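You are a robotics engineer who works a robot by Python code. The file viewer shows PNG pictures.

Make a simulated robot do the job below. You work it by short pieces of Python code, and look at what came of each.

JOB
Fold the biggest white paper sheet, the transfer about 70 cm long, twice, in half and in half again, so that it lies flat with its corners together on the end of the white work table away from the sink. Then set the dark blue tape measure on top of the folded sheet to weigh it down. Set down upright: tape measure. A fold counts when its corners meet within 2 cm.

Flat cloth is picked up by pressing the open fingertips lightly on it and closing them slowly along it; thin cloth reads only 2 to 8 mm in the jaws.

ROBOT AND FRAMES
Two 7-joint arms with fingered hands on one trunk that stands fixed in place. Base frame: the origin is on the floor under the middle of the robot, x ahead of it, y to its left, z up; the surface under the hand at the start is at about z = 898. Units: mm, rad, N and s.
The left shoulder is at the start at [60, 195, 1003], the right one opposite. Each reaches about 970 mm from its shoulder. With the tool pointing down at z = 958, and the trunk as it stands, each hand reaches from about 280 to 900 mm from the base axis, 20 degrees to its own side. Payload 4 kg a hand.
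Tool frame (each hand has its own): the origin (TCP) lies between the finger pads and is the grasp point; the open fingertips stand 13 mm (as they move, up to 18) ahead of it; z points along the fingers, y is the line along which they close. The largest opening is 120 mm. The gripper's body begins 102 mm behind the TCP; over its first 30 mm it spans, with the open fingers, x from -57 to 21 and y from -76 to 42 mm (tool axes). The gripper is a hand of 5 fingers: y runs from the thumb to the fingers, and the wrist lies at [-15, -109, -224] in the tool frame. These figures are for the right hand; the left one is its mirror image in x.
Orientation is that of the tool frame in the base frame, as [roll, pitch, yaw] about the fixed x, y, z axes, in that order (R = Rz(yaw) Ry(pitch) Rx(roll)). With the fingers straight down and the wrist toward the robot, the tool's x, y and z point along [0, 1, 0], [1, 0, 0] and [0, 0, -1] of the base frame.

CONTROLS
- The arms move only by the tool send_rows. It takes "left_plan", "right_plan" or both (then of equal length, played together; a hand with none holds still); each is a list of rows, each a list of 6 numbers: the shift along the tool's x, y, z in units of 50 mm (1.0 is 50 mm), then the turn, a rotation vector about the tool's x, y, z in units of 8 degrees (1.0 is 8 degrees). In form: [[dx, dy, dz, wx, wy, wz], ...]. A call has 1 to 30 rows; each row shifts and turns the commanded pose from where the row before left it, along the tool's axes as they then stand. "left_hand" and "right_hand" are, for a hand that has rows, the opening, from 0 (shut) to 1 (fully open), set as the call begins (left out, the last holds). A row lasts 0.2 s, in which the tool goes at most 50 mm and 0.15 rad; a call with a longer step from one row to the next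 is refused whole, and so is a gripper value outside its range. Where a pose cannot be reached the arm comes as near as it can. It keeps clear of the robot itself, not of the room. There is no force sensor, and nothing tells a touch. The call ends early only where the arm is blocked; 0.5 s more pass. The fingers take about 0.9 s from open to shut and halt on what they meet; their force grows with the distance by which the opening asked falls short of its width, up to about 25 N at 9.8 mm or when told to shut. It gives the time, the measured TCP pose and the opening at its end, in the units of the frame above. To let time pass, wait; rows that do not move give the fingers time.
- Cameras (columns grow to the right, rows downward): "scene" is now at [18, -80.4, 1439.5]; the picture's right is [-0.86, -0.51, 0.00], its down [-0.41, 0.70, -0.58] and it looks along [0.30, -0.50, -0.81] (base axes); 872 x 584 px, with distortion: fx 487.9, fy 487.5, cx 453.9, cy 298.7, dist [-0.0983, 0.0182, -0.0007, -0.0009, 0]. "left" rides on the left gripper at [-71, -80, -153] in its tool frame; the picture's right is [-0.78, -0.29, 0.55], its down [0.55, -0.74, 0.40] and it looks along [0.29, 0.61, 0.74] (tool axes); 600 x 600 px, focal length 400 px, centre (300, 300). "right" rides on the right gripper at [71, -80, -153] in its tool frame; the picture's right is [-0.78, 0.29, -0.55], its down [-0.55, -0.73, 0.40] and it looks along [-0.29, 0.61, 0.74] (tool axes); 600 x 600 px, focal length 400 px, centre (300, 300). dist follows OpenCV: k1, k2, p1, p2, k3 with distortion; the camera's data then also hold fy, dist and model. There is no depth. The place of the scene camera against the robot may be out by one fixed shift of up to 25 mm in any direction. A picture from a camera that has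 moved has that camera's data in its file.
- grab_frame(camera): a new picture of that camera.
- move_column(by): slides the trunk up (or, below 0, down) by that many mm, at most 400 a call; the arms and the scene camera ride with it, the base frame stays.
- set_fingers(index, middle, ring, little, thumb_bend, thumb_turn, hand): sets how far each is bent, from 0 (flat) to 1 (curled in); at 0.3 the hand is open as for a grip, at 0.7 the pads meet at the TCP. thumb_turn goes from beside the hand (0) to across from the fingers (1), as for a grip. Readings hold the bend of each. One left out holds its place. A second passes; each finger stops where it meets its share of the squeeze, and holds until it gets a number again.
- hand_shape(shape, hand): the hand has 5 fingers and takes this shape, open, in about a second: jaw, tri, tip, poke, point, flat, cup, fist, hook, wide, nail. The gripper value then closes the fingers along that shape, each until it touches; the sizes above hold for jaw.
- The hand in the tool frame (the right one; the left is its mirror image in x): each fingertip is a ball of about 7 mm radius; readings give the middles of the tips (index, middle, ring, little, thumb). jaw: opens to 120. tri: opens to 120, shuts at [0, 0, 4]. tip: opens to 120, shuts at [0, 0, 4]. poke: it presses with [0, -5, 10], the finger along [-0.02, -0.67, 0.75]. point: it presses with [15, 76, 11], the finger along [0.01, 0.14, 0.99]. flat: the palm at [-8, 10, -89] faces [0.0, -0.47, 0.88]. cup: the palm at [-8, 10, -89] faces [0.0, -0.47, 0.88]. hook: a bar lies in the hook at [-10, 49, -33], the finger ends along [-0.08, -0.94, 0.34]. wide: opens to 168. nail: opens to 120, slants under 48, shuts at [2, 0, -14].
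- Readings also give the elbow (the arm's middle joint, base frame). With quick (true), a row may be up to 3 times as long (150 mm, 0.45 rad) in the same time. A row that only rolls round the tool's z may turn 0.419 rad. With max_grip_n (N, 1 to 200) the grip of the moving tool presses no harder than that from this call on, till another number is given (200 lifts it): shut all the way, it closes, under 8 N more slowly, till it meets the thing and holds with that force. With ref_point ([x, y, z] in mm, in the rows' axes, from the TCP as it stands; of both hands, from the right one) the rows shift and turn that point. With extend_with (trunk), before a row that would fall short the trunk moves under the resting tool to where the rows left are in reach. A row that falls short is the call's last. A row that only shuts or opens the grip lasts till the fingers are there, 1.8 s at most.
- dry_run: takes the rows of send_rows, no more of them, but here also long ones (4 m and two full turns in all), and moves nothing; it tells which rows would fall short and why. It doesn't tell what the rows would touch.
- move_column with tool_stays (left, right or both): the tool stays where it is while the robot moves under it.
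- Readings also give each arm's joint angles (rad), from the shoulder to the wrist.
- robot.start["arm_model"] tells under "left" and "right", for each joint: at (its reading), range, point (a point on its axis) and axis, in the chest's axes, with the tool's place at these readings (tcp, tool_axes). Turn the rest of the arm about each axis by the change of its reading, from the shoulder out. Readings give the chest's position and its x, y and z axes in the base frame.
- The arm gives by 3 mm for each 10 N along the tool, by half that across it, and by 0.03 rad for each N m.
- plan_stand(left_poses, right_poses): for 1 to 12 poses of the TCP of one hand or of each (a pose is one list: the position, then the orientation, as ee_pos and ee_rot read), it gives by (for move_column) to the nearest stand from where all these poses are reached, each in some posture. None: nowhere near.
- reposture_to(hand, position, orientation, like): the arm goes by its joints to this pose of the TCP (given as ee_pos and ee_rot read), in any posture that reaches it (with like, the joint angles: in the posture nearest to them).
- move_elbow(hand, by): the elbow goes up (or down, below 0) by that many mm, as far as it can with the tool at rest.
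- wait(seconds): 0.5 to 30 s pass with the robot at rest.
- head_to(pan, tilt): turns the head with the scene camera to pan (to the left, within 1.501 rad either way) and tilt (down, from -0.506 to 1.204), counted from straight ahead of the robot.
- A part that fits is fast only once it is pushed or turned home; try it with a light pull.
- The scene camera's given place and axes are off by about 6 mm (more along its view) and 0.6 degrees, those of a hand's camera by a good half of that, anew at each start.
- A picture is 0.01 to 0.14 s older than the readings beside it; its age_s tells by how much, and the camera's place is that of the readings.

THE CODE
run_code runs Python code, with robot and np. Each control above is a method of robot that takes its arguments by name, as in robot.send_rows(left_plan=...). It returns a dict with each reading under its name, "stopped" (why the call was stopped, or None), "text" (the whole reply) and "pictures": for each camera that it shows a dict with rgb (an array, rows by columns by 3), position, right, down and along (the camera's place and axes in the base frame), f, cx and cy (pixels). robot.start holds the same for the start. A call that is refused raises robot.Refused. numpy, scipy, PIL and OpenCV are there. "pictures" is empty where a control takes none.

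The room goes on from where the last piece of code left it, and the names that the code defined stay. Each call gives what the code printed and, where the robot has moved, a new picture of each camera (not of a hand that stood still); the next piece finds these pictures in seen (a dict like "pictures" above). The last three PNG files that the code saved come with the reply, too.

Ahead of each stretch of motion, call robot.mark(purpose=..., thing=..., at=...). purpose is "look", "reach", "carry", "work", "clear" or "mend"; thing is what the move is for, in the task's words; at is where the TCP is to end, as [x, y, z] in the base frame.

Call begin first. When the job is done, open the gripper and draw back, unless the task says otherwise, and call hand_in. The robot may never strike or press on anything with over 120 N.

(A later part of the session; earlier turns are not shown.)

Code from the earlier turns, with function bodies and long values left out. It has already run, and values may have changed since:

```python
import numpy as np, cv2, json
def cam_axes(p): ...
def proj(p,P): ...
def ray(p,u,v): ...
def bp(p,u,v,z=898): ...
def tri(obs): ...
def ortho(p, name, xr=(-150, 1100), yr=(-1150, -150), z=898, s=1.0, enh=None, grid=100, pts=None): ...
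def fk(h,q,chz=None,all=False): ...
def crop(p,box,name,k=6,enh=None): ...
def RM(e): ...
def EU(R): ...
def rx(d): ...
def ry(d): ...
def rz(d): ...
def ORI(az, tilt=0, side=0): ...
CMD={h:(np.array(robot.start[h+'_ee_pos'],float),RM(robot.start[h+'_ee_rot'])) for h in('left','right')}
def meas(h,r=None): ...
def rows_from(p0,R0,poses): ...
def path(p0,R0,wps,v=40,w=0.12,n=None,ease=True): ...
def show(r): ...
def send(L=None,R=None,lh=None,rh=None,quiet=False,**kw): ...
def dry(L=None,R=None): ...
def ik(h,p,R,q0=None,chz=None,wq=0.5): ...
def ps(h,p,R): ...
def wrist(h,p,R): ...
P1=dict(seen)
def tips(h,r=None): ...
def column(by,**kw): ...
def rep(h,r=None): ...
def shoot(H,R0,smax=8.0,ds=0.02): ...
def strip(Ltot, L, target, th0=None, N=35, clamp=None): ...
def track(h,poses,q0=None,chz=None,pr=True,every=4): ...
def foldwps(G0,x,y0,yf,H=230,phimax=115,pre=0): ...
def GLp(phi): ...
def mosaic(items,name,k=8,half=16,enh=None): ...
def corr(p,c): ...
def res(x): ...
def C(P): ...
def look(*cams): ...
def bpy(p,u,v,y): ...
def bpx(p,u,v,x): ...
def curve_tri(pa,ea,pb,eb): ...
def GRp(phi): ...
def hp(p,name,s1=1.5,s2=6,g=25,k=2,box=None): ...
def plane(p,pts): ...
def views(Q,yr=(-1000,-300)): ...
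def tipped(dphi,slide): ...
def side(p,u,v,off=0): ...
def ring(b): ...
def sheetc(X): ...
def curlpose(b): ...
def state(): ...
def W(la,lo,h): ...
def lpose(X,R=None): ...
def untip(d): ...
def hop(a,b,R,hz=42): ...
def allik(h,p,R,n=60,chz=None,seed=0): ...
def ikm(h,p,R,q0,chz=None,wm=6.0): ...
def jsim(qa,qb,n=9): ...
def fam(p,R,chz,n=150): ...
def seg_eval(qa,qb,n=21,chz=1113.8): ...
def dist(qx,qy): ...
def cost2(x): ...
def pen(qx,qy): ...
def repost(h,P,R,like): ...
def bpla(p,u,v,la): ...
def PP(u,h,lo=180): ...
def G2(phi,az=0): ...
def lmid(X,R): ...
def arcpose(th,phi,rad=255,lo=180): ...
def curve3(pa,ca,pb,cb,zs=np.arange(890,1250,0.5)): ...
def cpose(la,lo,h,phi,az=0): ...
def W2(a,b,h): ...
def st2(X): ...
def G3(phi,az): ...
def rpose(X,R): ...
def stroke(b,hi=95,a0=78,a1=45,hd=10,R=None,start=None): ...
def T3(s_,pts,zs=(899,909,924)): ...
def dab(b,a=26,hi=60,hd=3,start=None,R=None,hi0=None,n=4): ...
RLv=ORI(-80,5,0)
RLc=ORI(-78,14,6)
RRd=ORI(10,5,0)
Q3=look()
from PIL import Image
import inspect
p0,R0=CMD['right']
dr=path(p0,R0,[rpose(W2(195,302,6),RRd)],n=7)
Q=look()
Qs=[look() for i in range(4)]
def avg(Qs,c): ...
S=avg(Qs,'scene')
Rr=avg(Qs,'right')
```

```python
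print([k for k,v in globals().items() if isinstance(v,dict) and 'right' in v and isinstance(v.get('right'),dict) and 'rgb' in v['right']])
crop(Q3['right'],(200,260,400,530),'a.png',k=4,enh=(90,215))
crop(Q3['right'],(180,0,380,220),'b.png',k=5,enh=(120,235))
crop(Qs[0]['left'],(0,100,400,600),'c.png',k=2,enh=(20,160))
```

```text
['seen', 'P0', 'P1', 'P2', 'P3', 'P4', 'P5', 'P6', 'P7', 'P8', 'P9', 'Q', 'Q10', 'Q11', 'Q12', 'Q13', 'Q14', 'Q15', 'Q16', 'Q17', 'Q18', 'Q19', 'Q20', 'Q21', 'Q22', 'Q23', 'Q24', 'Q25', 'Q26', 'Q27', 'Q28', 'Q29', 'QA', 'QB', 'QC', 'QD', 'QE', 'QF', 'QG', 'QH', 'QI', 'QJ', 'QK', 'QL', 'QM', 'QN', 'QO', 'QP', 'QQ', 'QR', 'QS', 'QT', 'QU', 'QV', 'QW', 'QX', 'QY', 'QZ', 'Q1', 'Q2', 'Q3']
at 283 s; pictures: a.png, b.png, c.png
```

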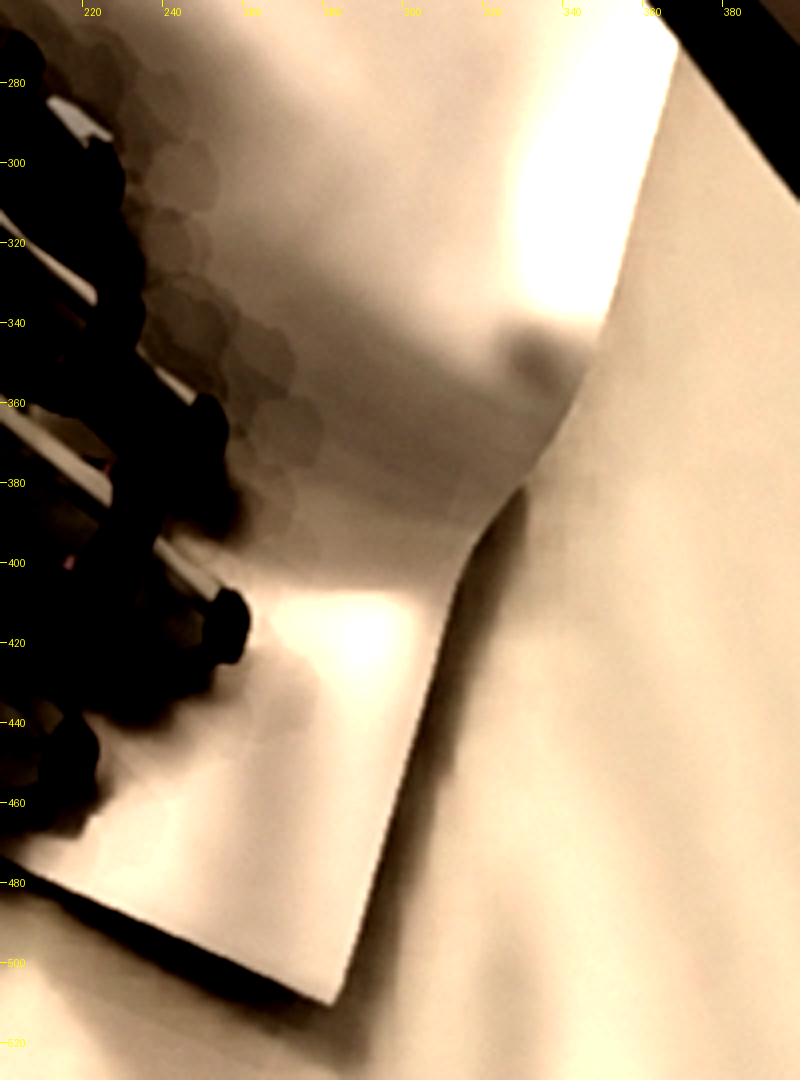

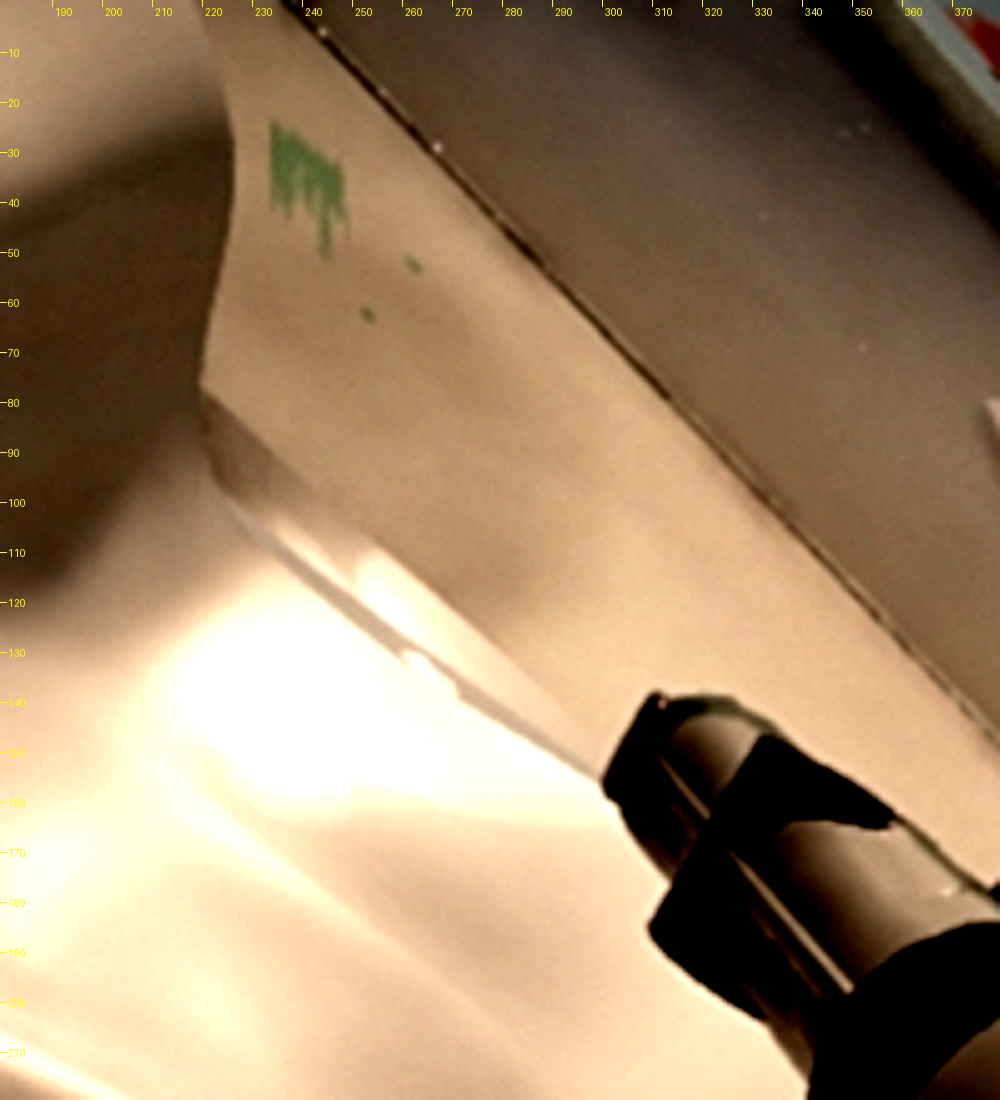

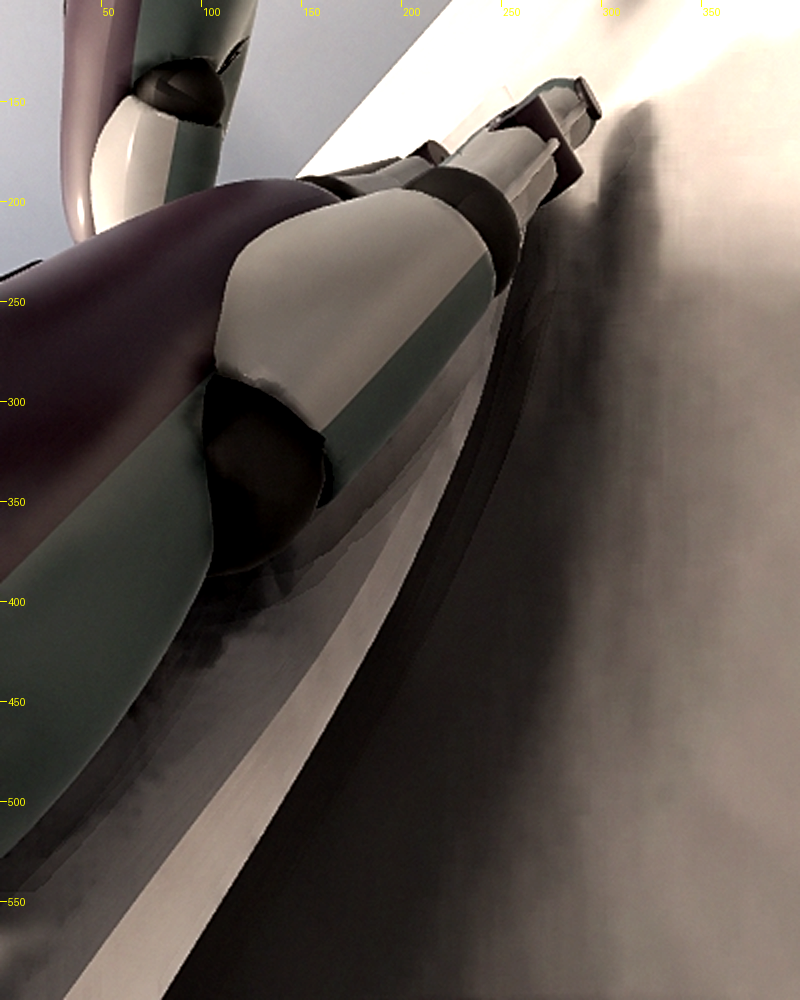

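```python
Pv_=lpose(W2(150,50,175),RLv)
robot.mark(purpose='reach',thing='white paper sheet: raised near part of the top flap',at=[float(v) for v in Pv_[0]])
p0,R0=CMD['left']
pl_=path(p0,R0,[lpose(W2(20,286,24),RLc),lpose(W2(20,205,88),RLc),lpose(W2(45,110,160),ORI(-79,10,3)),Pv_],v=35)
print(len(pl_)); print(dry(L=pl_))
```

```text
13
every row is in reach
left fingertips at the last pose, as now bent (base frame): [[453.0, -447.0, 1077.0], [477.0, -454.0, 1071.0], [498.0, -441.0, 1077.0], [516.0, -411.0, 1089.0], [412.0, -410.0, 1101.0]]
at 283 s; pictures: scene
```

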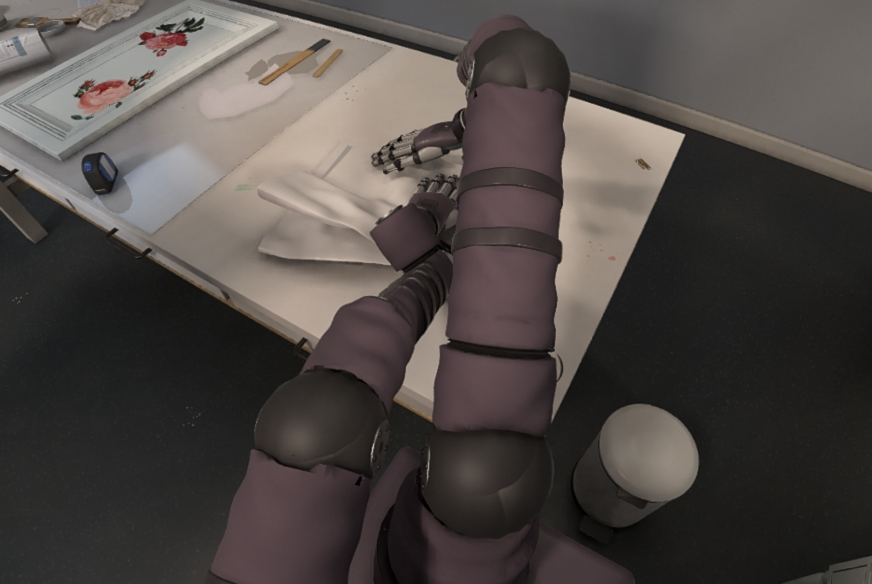

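```python
r=send(L=pl_,quiet=True)
Q4=look()
crop(Q4['scene'],(245,90,475,320),'a.png',k=5,enh=(90,225))
rep('right'); rep('left')
```

```text
right [ 439.5 -707.1  874.2] err [0.6 0.3 1.2] w 0.3 tipz [911.  906.  910.4 921.8 933.7] tool [[11.8, 117.2, -26.0], [-10.7, 128.2, -19.9], [45.2, 76.1, -52.7]]
left [ 444.3 -333.1 1040. ] err [-0.6 -0.5  1.5] w 0.0 tipz [1075.1 1070.1 1074.8 1087.2 1098.5] tool [[-11.9, 116.4, -25.6], [10.6, 128.0, -19.6], [-45.9, 75.7, -52.4]]
at 286 s; pictures: scene, left, a.png
```

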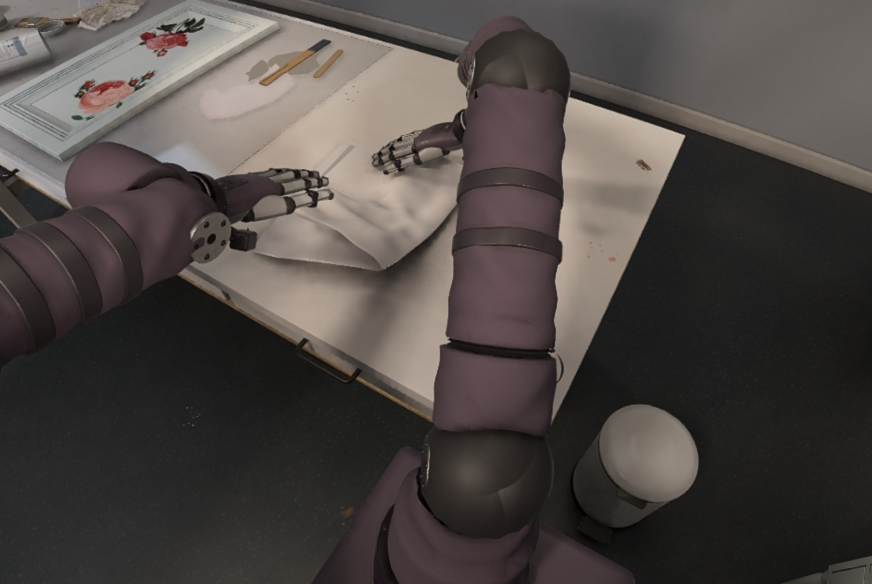

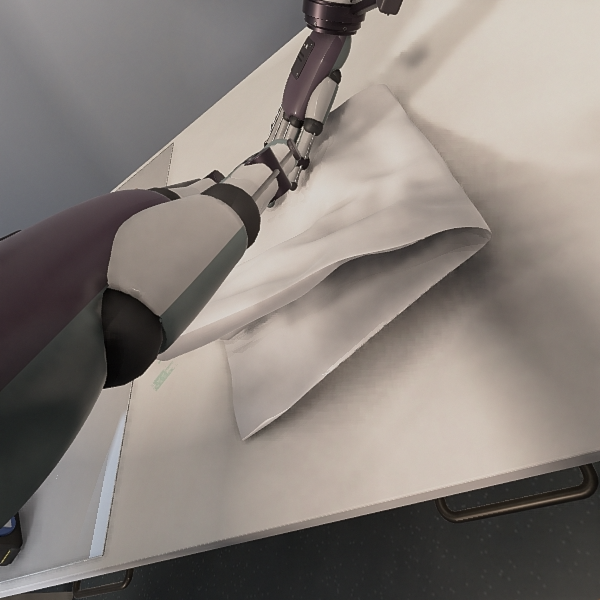

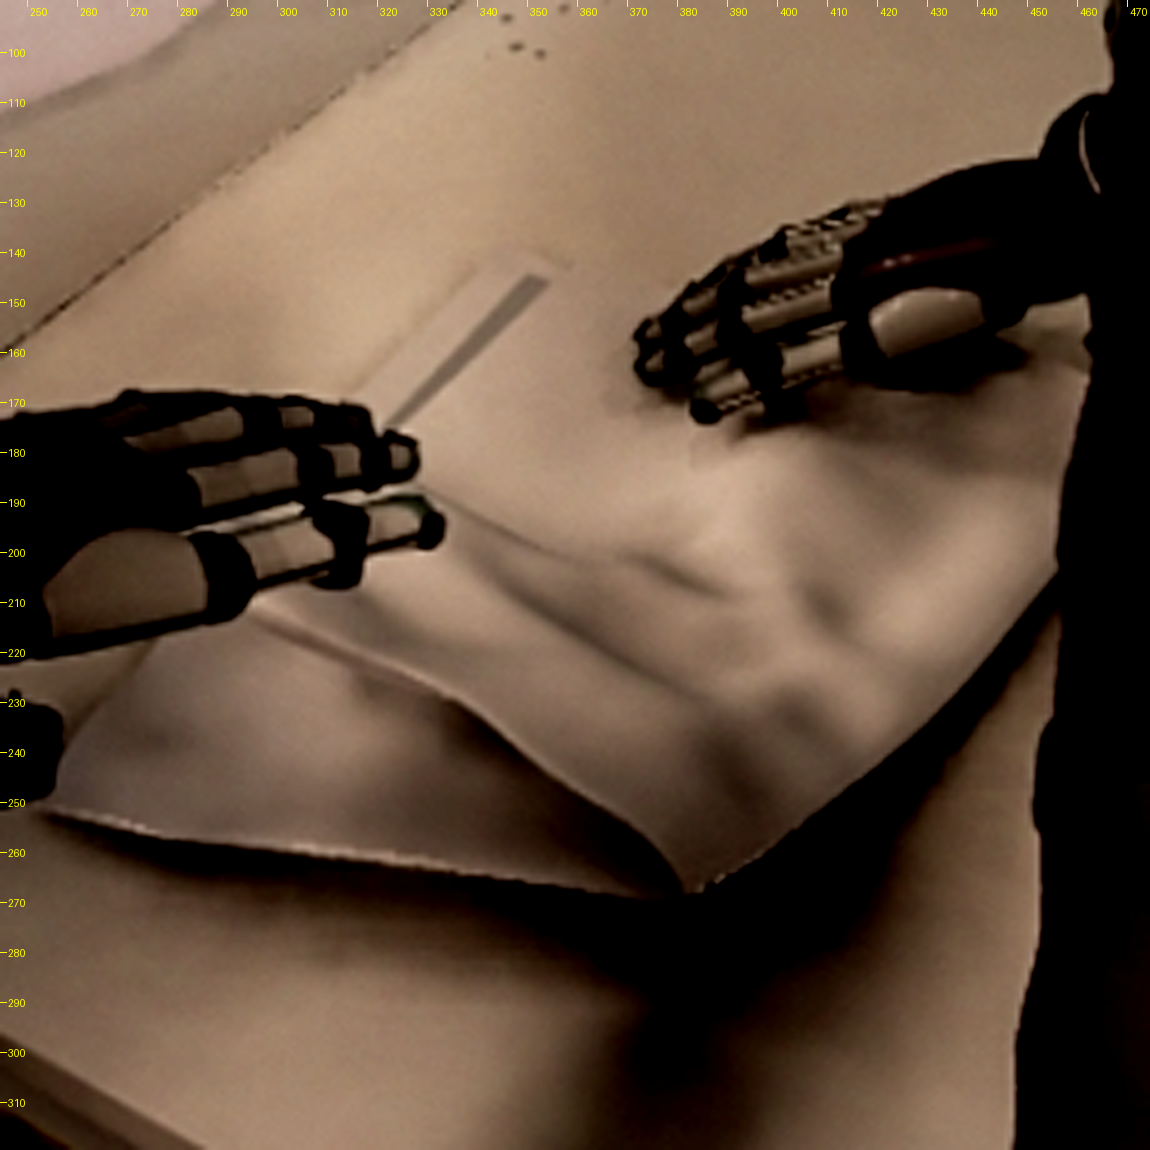

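```python
crop(Q4['left'],(140,60,520,460),'a.png',k=3,enh=(60,225))
crop(Q4['right'],(0,0,600,600),'b.png',k=2,enh=(60,225))
for nm,a,b in [('K',(381,269),(490,235)),('A',(250,251),(243,440)),('kink',(337,230),(338,263))]:
    X=tri([(Q4['scene'],*a),(Q4['left'],*b)]); print(nm,X, st2(X[0] if isinstance(X,tuple) else X))
T3(Q4['left'],[('F',(384,84)),('B',(160,360))],zs=(902,909,919,980,1000))
```

```text
K (array([ 346.90171177, -419.46342603,  972.63622202]), [array([-0.1,  0.3]), array([-0.4, -0.5])]) [27.6 -8.3 73.6]
A (array([ 577.98218726, -364.4097051 ,  937.44711313]), [array([ 0.7, -0.4]), array([-0.3,  1.6])]) [264.7 -22.4  38.4]
kink (array([ 438.21865242, -436.01006997,  995.2392615 ]), [array([-0.1, -0.4]), array([0.8, 0.5])]) [114.7  23.8  96.2]
F (384, 84) [[-18.2, 340.6, 3.0], [-16.0, 328.0, 10.0], [-13.0, 310.0, 20.0], [5.8, 200.1, 81.0], [12.0, 164.1, 101.0]]
B (160, 360) [[404.0, 164.2, 3.0], [395.7, 156.0, 10.0], [384.0, 144.2, 20.0], [312.4, 72.1, 81.0], [288.9, 48.4, 101.0]]
at 286 s; pictures: a.png, b.png
```

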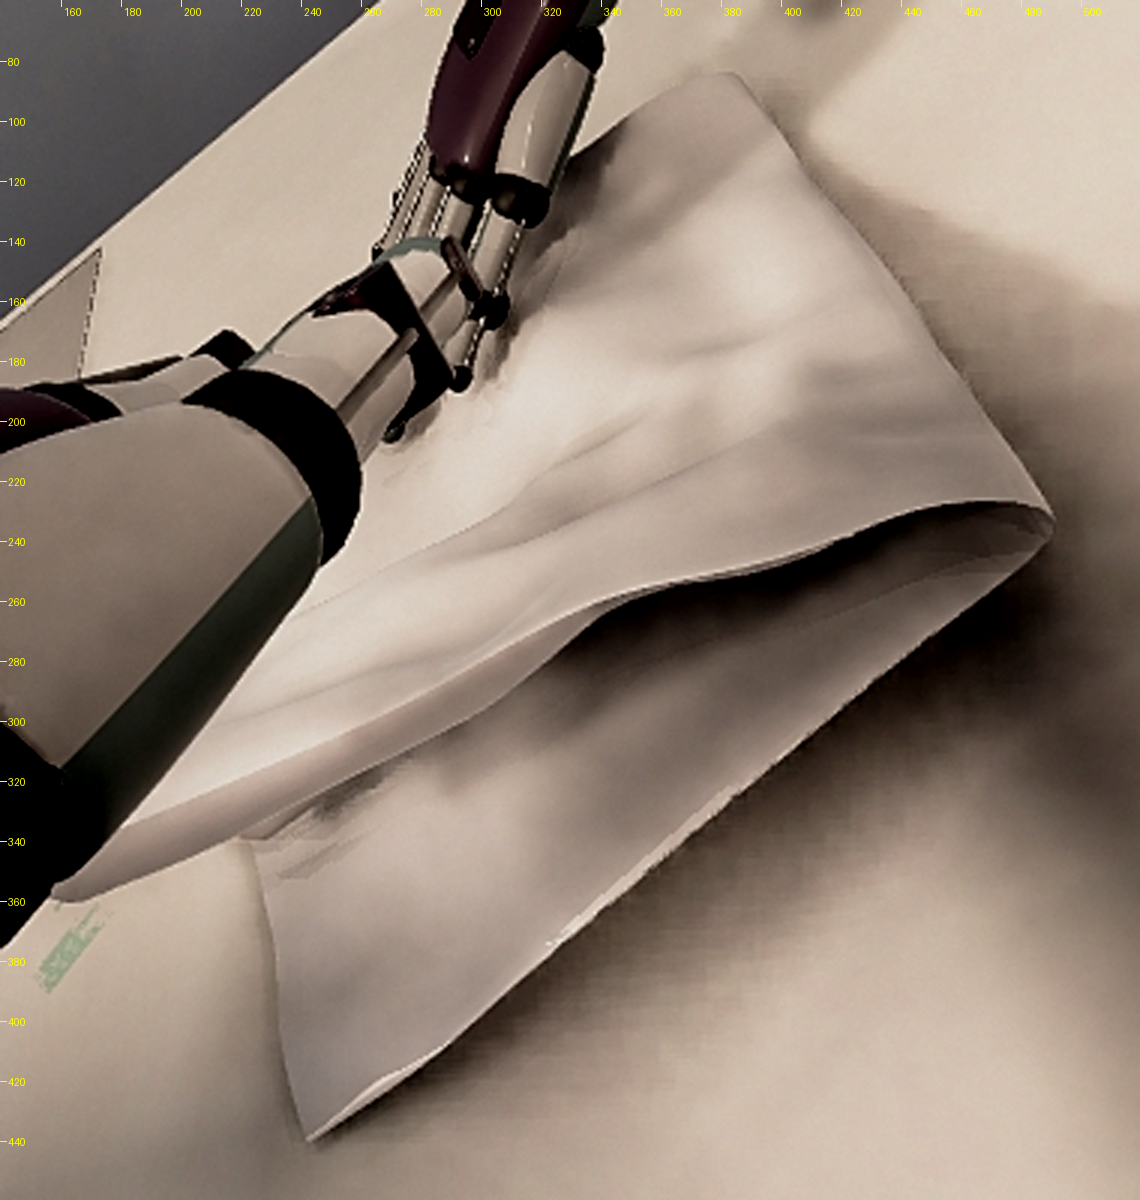

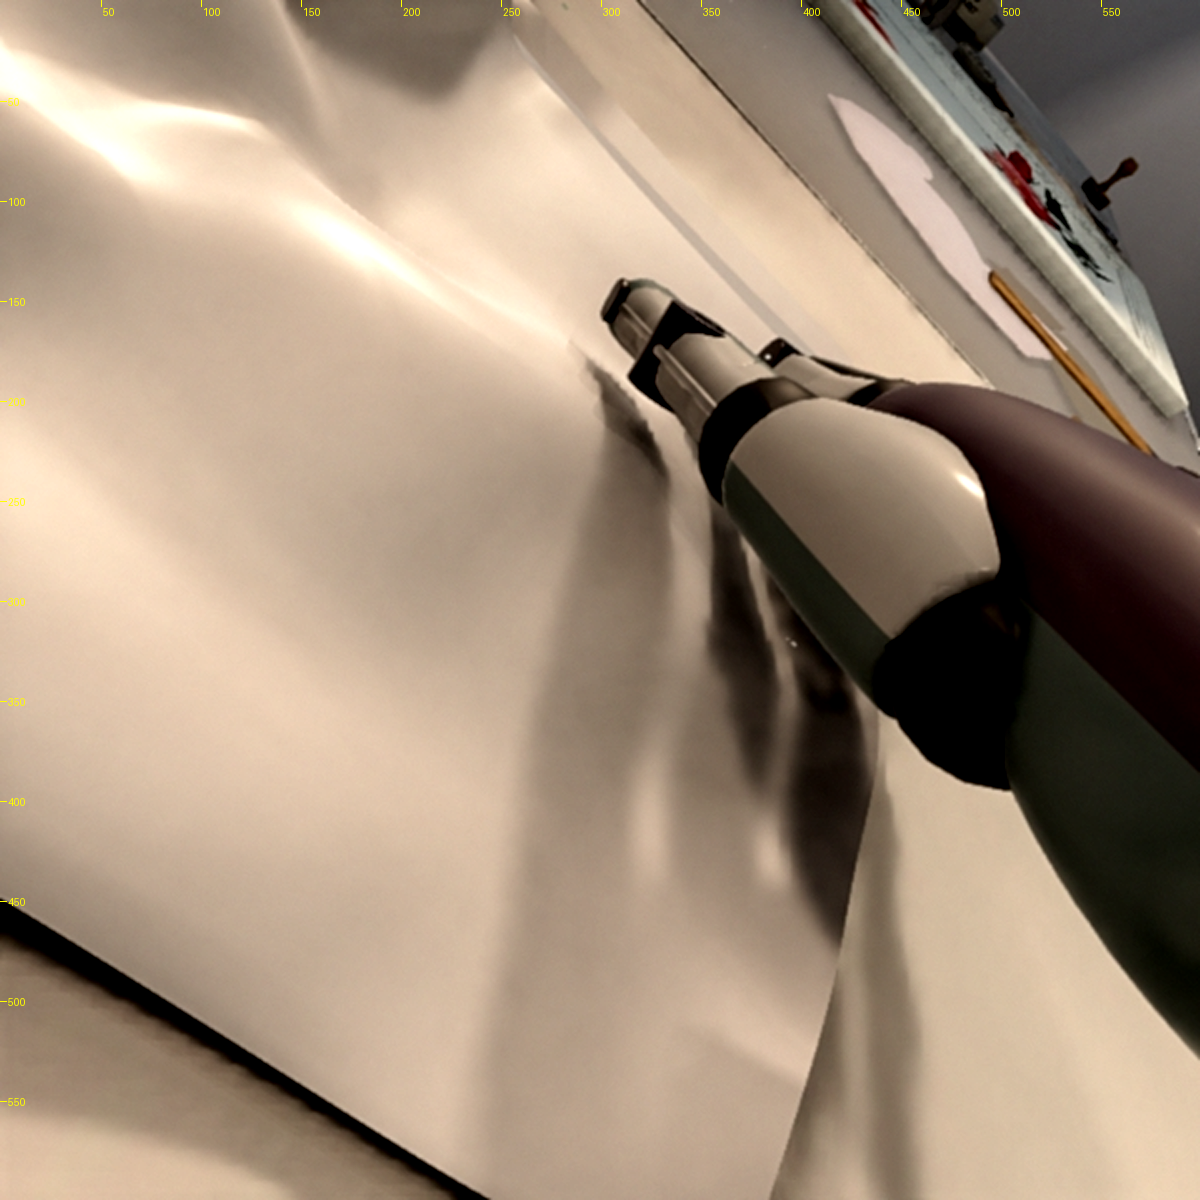

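```python
ortho(P1['scene'],'a.png',xr=(-50,900),yr=(-1150,-150),s=1.0,enh=(100,225))
T3(Q4['right'],[('T1e',(330,68)),('T1e',(400,150)),('T2e',(300,62)),('T2e',(385,158)),('B2e',(295,66)),('B2e',(378,162)),('cr',(0,450)),('cr',(244,598)),('far',(386,598)),('far',(420,470))],zs=(902,906,912))
print(Q4['right']['position'],st2(np.array(Q4['right']['position'])))
```

```text
T1e (330, 68) [[327.9, 229.5, 3.0], [315.6, 229.2, 7.0], [297.1, 228.8, 13.0]]
T1e (400, 150) [[300.5, 311.3, 3.0], [289.1, 308.1, 7.0], [272.0, 303.4, 13.0]]
T2e (300, 62) [[293.2, 209.1, 3.0], [282.1, 209.5, 7.0], [265.4, 210.1, 13.0]]
T2e (385, 158) [[267.2, 298.5, 3.0], [257.0, 295.8, 7.0], [241.7, 291.7, 13.0]]
B2e (295, 66) [[281.1, 208.3, 3.0], [270.3, 208.7, 7.0], [254.3, 209.3, 13.0]]
B2e (378, 162) [[253.1, 293.2, 3.0], [243.5, 290.7, 7.0], [228.8, 287.0, 13.0]]
cr (0, 450) [[-4.3, 212.6, 3.0], [-5.1, 212.9, 7.0], [-6.2, 213.4, 13.0]]
cr (244, 598) [[-12.4, 282.6, 3.0], [-12.8, 280.5, 7.0], [-13.6, 277.2, 13.0]]
far (386, 598) [[1.6, 332.4, 3.0], [0.7, 328.6, 7.0], [-0.8, 322.8, 13.0]]
far (420, 470) [[49.5, 346.0, 3.0], [46.9, 341.7, 7.0], [42.9, 335.1, 13.0]]
[ 333.44318856 -654.63803934 1017.0390958 ] [-26.6 220.8 118. ]
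at 286 s; pictures: a.png
```

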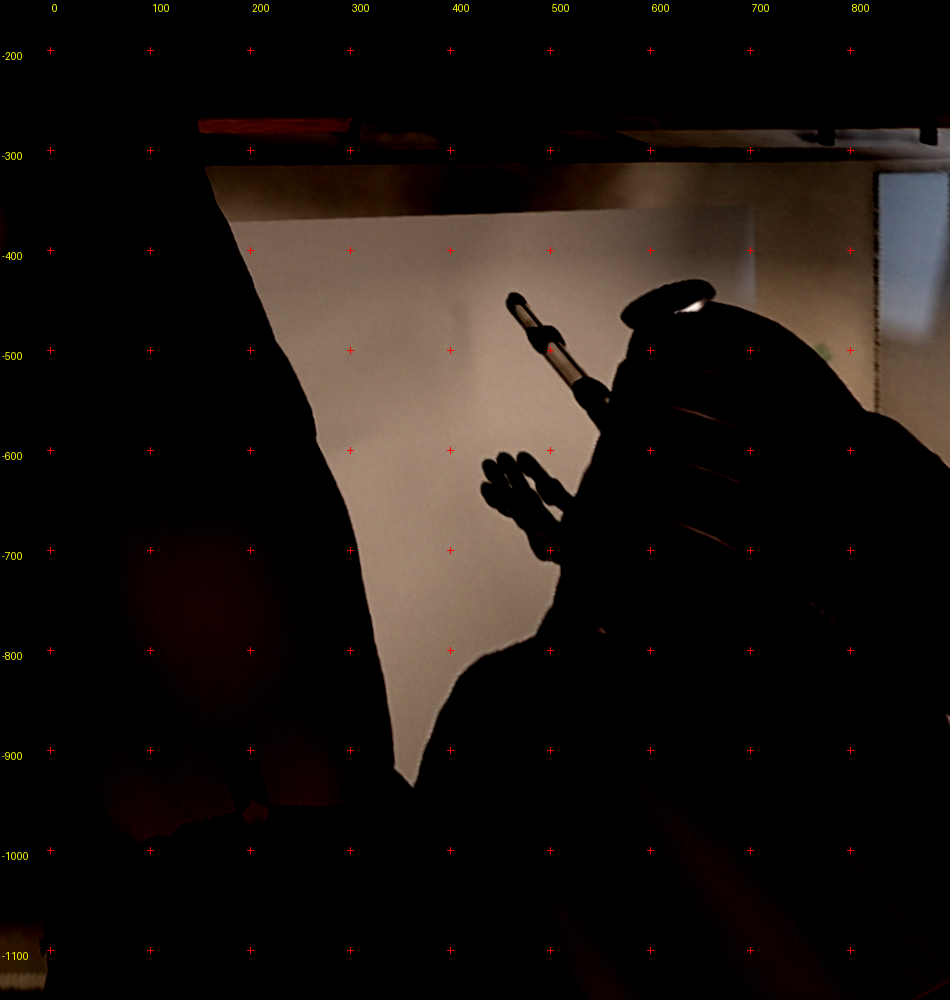

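```python
names=['P0','P2','P3','P4','P5','P6','P7','P8','P9','Q10','Q11','Q12']
ims=[]
for n_ in names:
    im=ortho(globals()[n_]['scene'],None,xr=(-100,900),yr=(-1150,-150),s=0.4,enh=(60,225))
    im=im.copy(); cv2.putText(im,n_,(5,20),0,0.7,(255,255,0),2); ims.append(im)
Image.fromarray(np.vstack([np.hstack(ims[i:i+4]) for i in (0,4,8)])).save('a.png')
names=['Q13','Q15','Q17','Q19','Q21','Q23','Q25','Q27','Q29','QA','QC','QE']
ims=[]
for n_ in names:
    im=ortho(globals()[n_]['scene'],None,xr=(-100,900),yr=(-1150,-150),s=0.4,enh=(60,225))
    im=im.copy(); cv2.putText(im,n_,(5,20),0,0.7,(255,255,0),2); ims.append(im)
Image.fromarray(np.vstack([np.hstack(ims[i:i+4]) for i in (0,4,8)])).save('b.png')
```

```text
Traceback (most recent call last):
  File "code156", line 4, in <module>
    im=ortho(globals()[n_]['scene'],None,xr=(-100,900),yr=(-1150,-150),s=0.4,enh=(60,225))
             ~~~~~~~~~~~~~^^^^^^^^^
KeyError: 'scene'
at 286 s; pictures: none, as the robot has not moved
```

```python
allk=[k for k,v in globals().items() if isinstance(v,dict) and isinstance(v.get('scene'),dict) and 'rgb' in v['scene']]
print(allk)
def mont(names,fn):
    ims=[]
    for n_ in names:
        im=ortho(globals()[n_]['scene'],None,xr=(-100,900),yr=(-1150,-150),s=0.4,enh=(60,225))
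        im=im.copy(); cv2.putText(im,n_,(5,20),0,0.7,(255,255,0),2); ims.append(im)
    while len(ims)%4: ims.append(np.zeros_like(ims[0]))
    Image.fromarray(np.vstack([np.hstack(ims[i:i+4]) for i in range(0,len(ims),4)])).save(fn)
ks=[k for k in allk if k not in('seen','Q')]
mont(ks[:12],'a.png'); mont(ks[12:24],'b.png'); mont(ks[24:36],'c.png')
```

```text
['seen', 'P0', 'P1', 'P2', 'P3', 'P4', 'P5', 'P6', 'P7', 'P8', 'P9', 'Q', 'Q10', 'Q12', 'Q13', 'Q14', 'Q15', 'Q16', 'Q17', 'Q18', 'Q19', 'Q20', 'Q21', 'Q22', 'Q23', 'Q24', 'Q25', 'Q26', 'Q27', 'Q28', 'Q29', 'QA', 'QB', 'QC', 'QD', 'QE', 'QF', 'QG', 'QH', 'QI', 'QJ', 'QK', 'QL', 'QM', 'QN', 'QO', 'QP', 'QQ', 'QR', 'QS', 'QT', 'QU', 'QV', 'QW', 'QX', 'QY', 'QZ', 'Q1', 'Q2', 'Q3', 'Q4']
at 286 s; pictures: a.png, b.png, c.png
```

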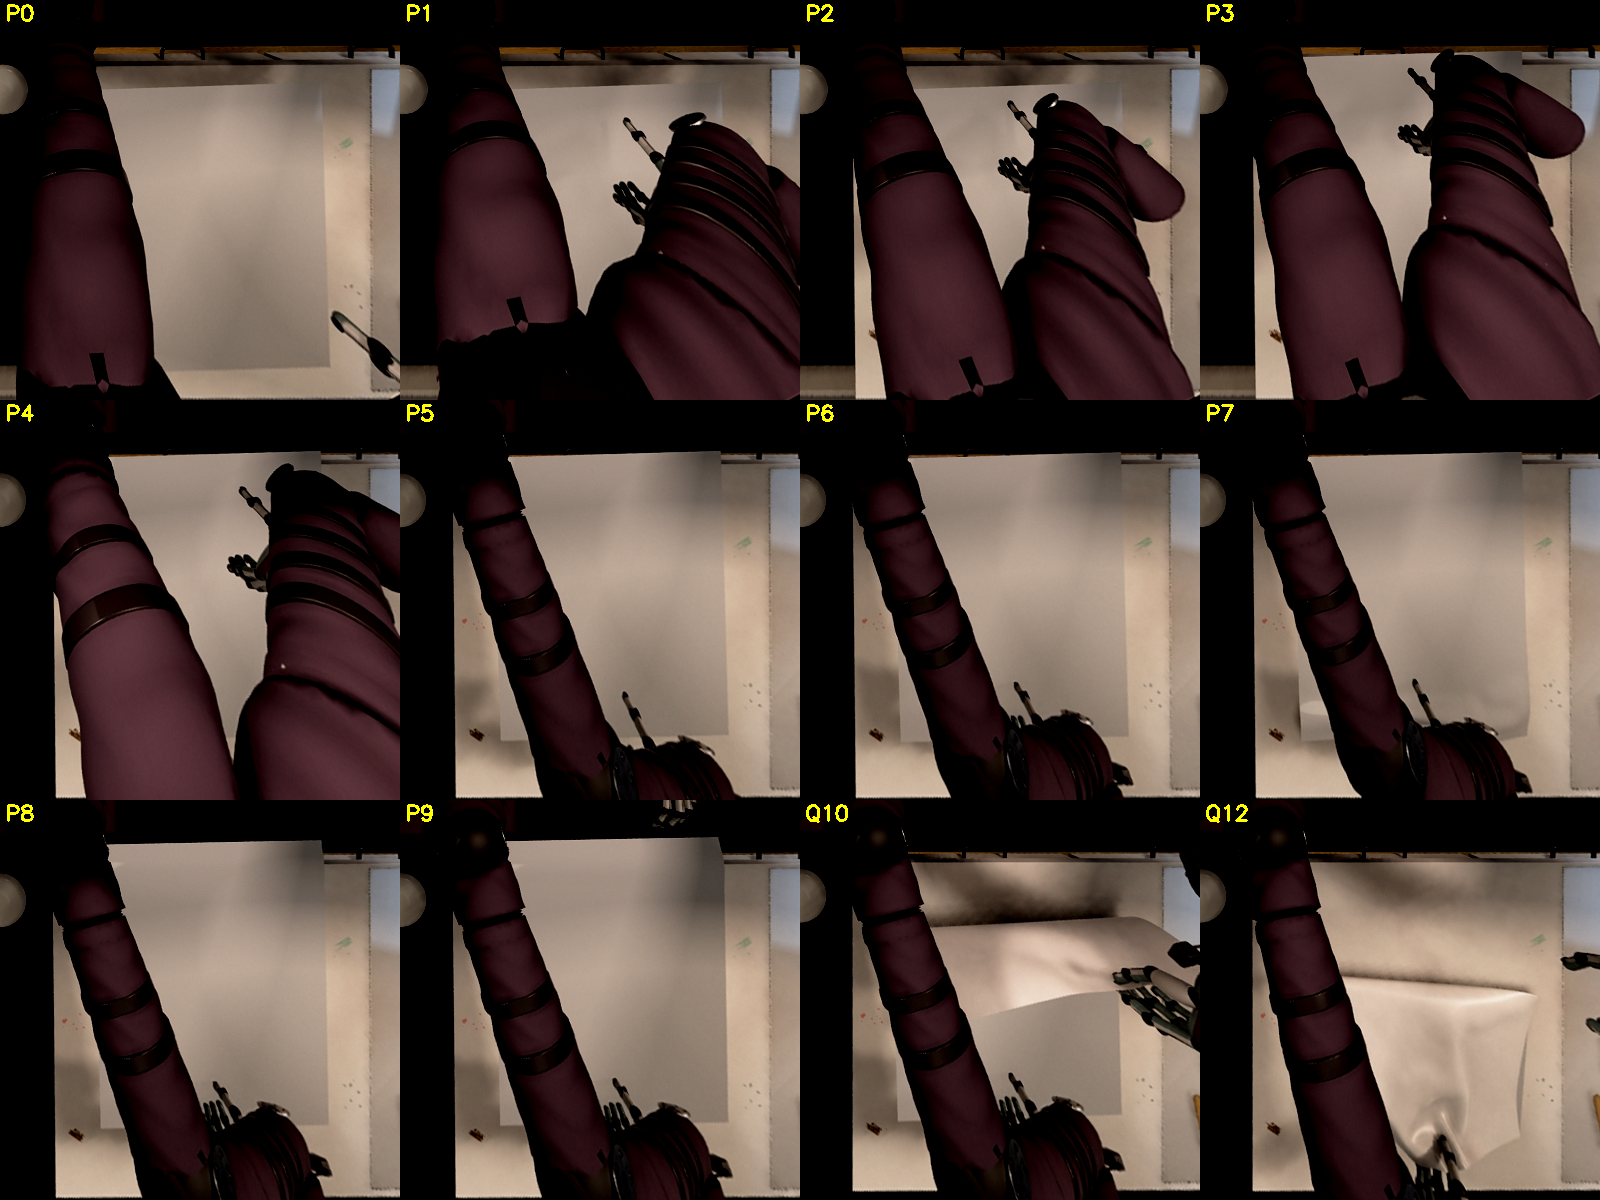

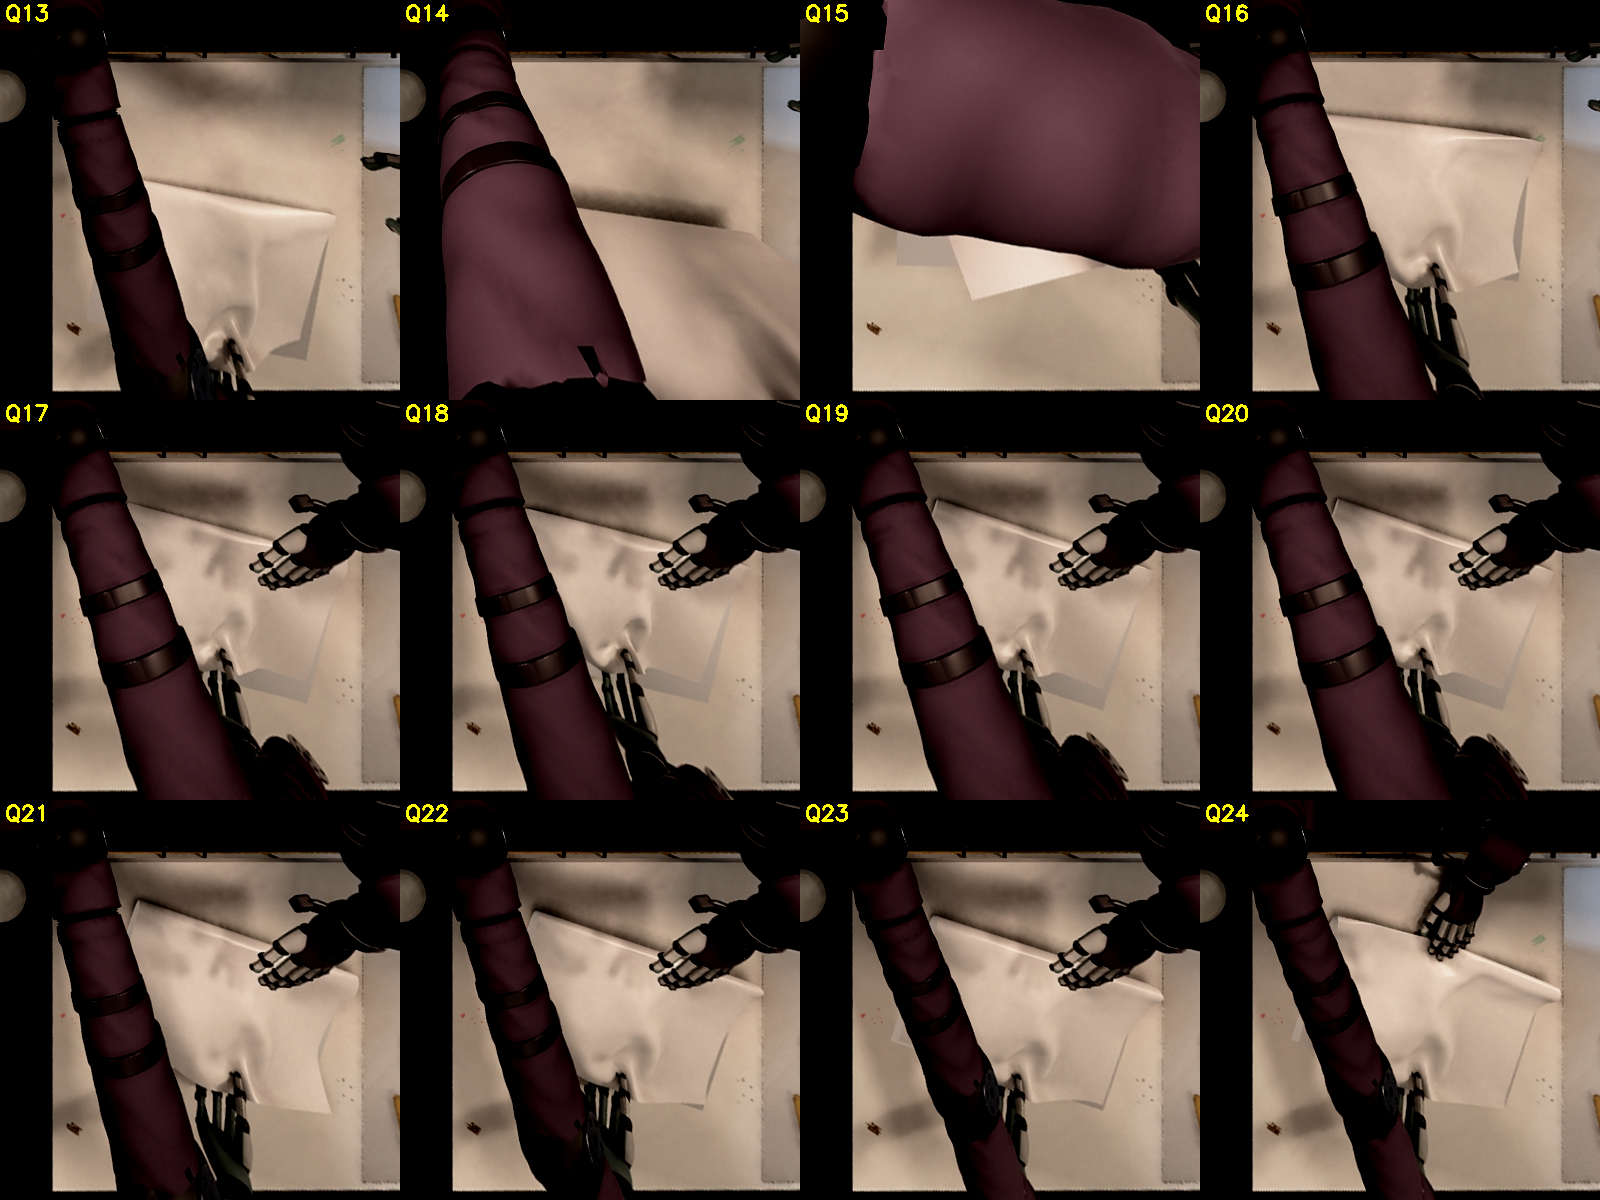

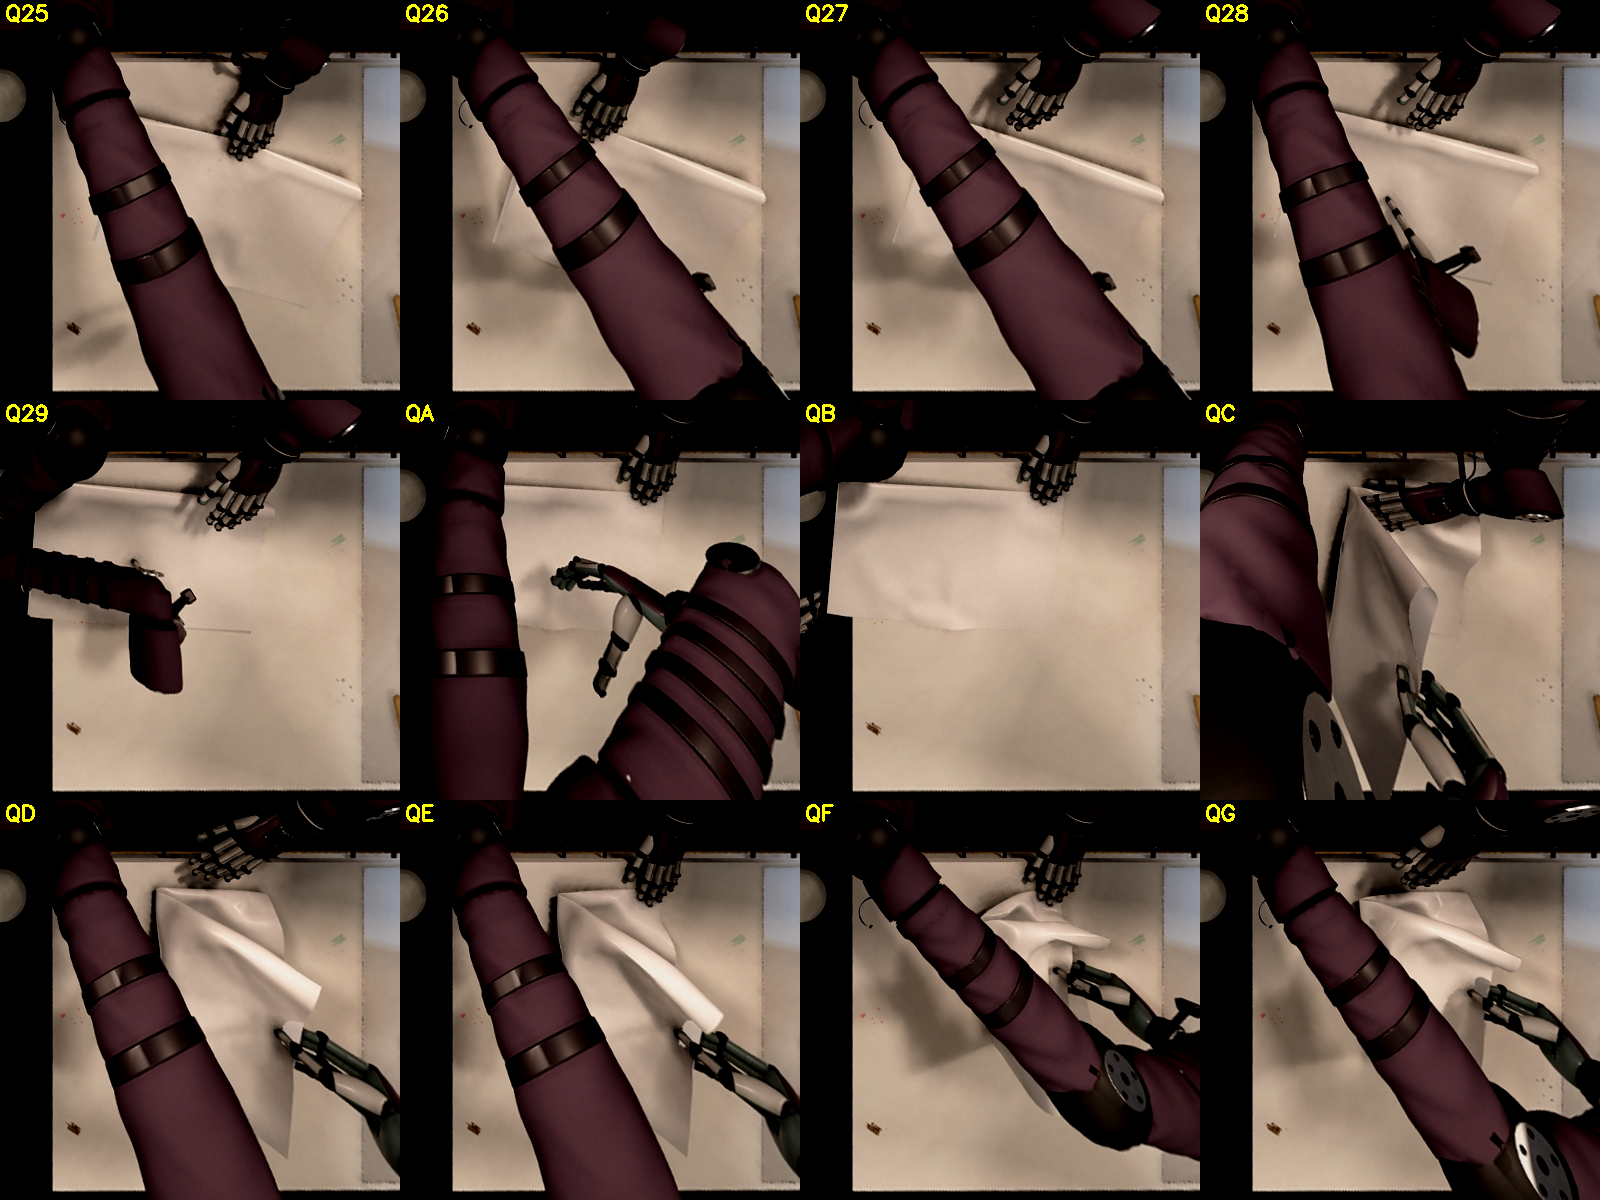

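```python
T3(Q4['left'],[('A',(242,440))],zs=(901,905,909,919,929,939))
print(st2(np.array(Q4['left']['position'])),st2(np.array(Q4['scene']['position'])))
# crease 2 curve
ca=[(381,269),(395,262),(410,249),(425,237),(440,221),(455,204)]
cb=[(490,235),(480,215),(465,193),(450,172),(430,143),(410,118),(398,100),(385,84)]
for (X,e) in curve3(Q4['scene'],ca,Q4['left'],cb): print(st2(W(*X)),e)
print('lower edge')
ca=[(255,252),(270,256),(290,259),(320,262),(350,266),(375,269)]
cb=[(242,440),(262,425),(290,405),(330,374),(380,330),(430,289),(490,237)]
for (X,e) in curve3(Q4['scene'],ca,Q4['left'],cb): print(st2(W(*X)),e)
print('upper edge')
ca=[(297,213),(320,223),(337,230),(355,245),(370,256),(378,263)]
cb=[(160,360),(220,335),(260,316),(300,295),(325,273),(345,260),(400,248),(440,231),(465,227),(485,230),(490,236)]
for (X,e) in curve3(Q4['scene'],ca,Q4['left'],cb): print(st2(W(*X)),e)
crop(Q4['left'],(200,300,340,460),'a.png',k=7,enh=(110,200))
crop(Q4['left'],(400,190,510,300),'b.png',k=9,enh=(40,200))
```

```text
A (242, 440) [[293.7, 1.3, 2.0], [290.5, -1.2, 6.0], [287.4, -3.5, 10.0], [279.5, -9.7, 20.0], [271.7, -15.7, 30.0], [263.8, -21.8, 40.0]]
[  69.5 -172.5  287.9] [-229.  -405.   641.2]
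[27.5 -8.1 74. ] 0.2
[20.3 23.3 58. ] 0.1
[13.8 65.7 46. ] 0.2
[  6.9 111.7  30.5] 0.2
[ -0.3 163.7  22. ] 0.2
[ -6.6 224.1  11.5] 0.1
lower edge
[294.2   7.5  -9. ] 1.2
[263.2   8.8  -9. ] 2.7
[224.5  14.1  -7.5] 0.4
[133.1 -14.5  54. ] 0.0
[ 73.9 -19.   74. ] 0.2
[ 31.6 -17.8  83.5] 0.0
upper edge
[210.4  53.   73. ] 0.0
[166.6  50.4  67. ] 0.1
[113.2  22.1  97.5] 0.1
[76.4  8.5 91.5] 0.1
[44.5 -5.  93.5] 0.1
[33.  -4.8 82. ] 0.2
at 286 s; pictures: a.png, b.png
```

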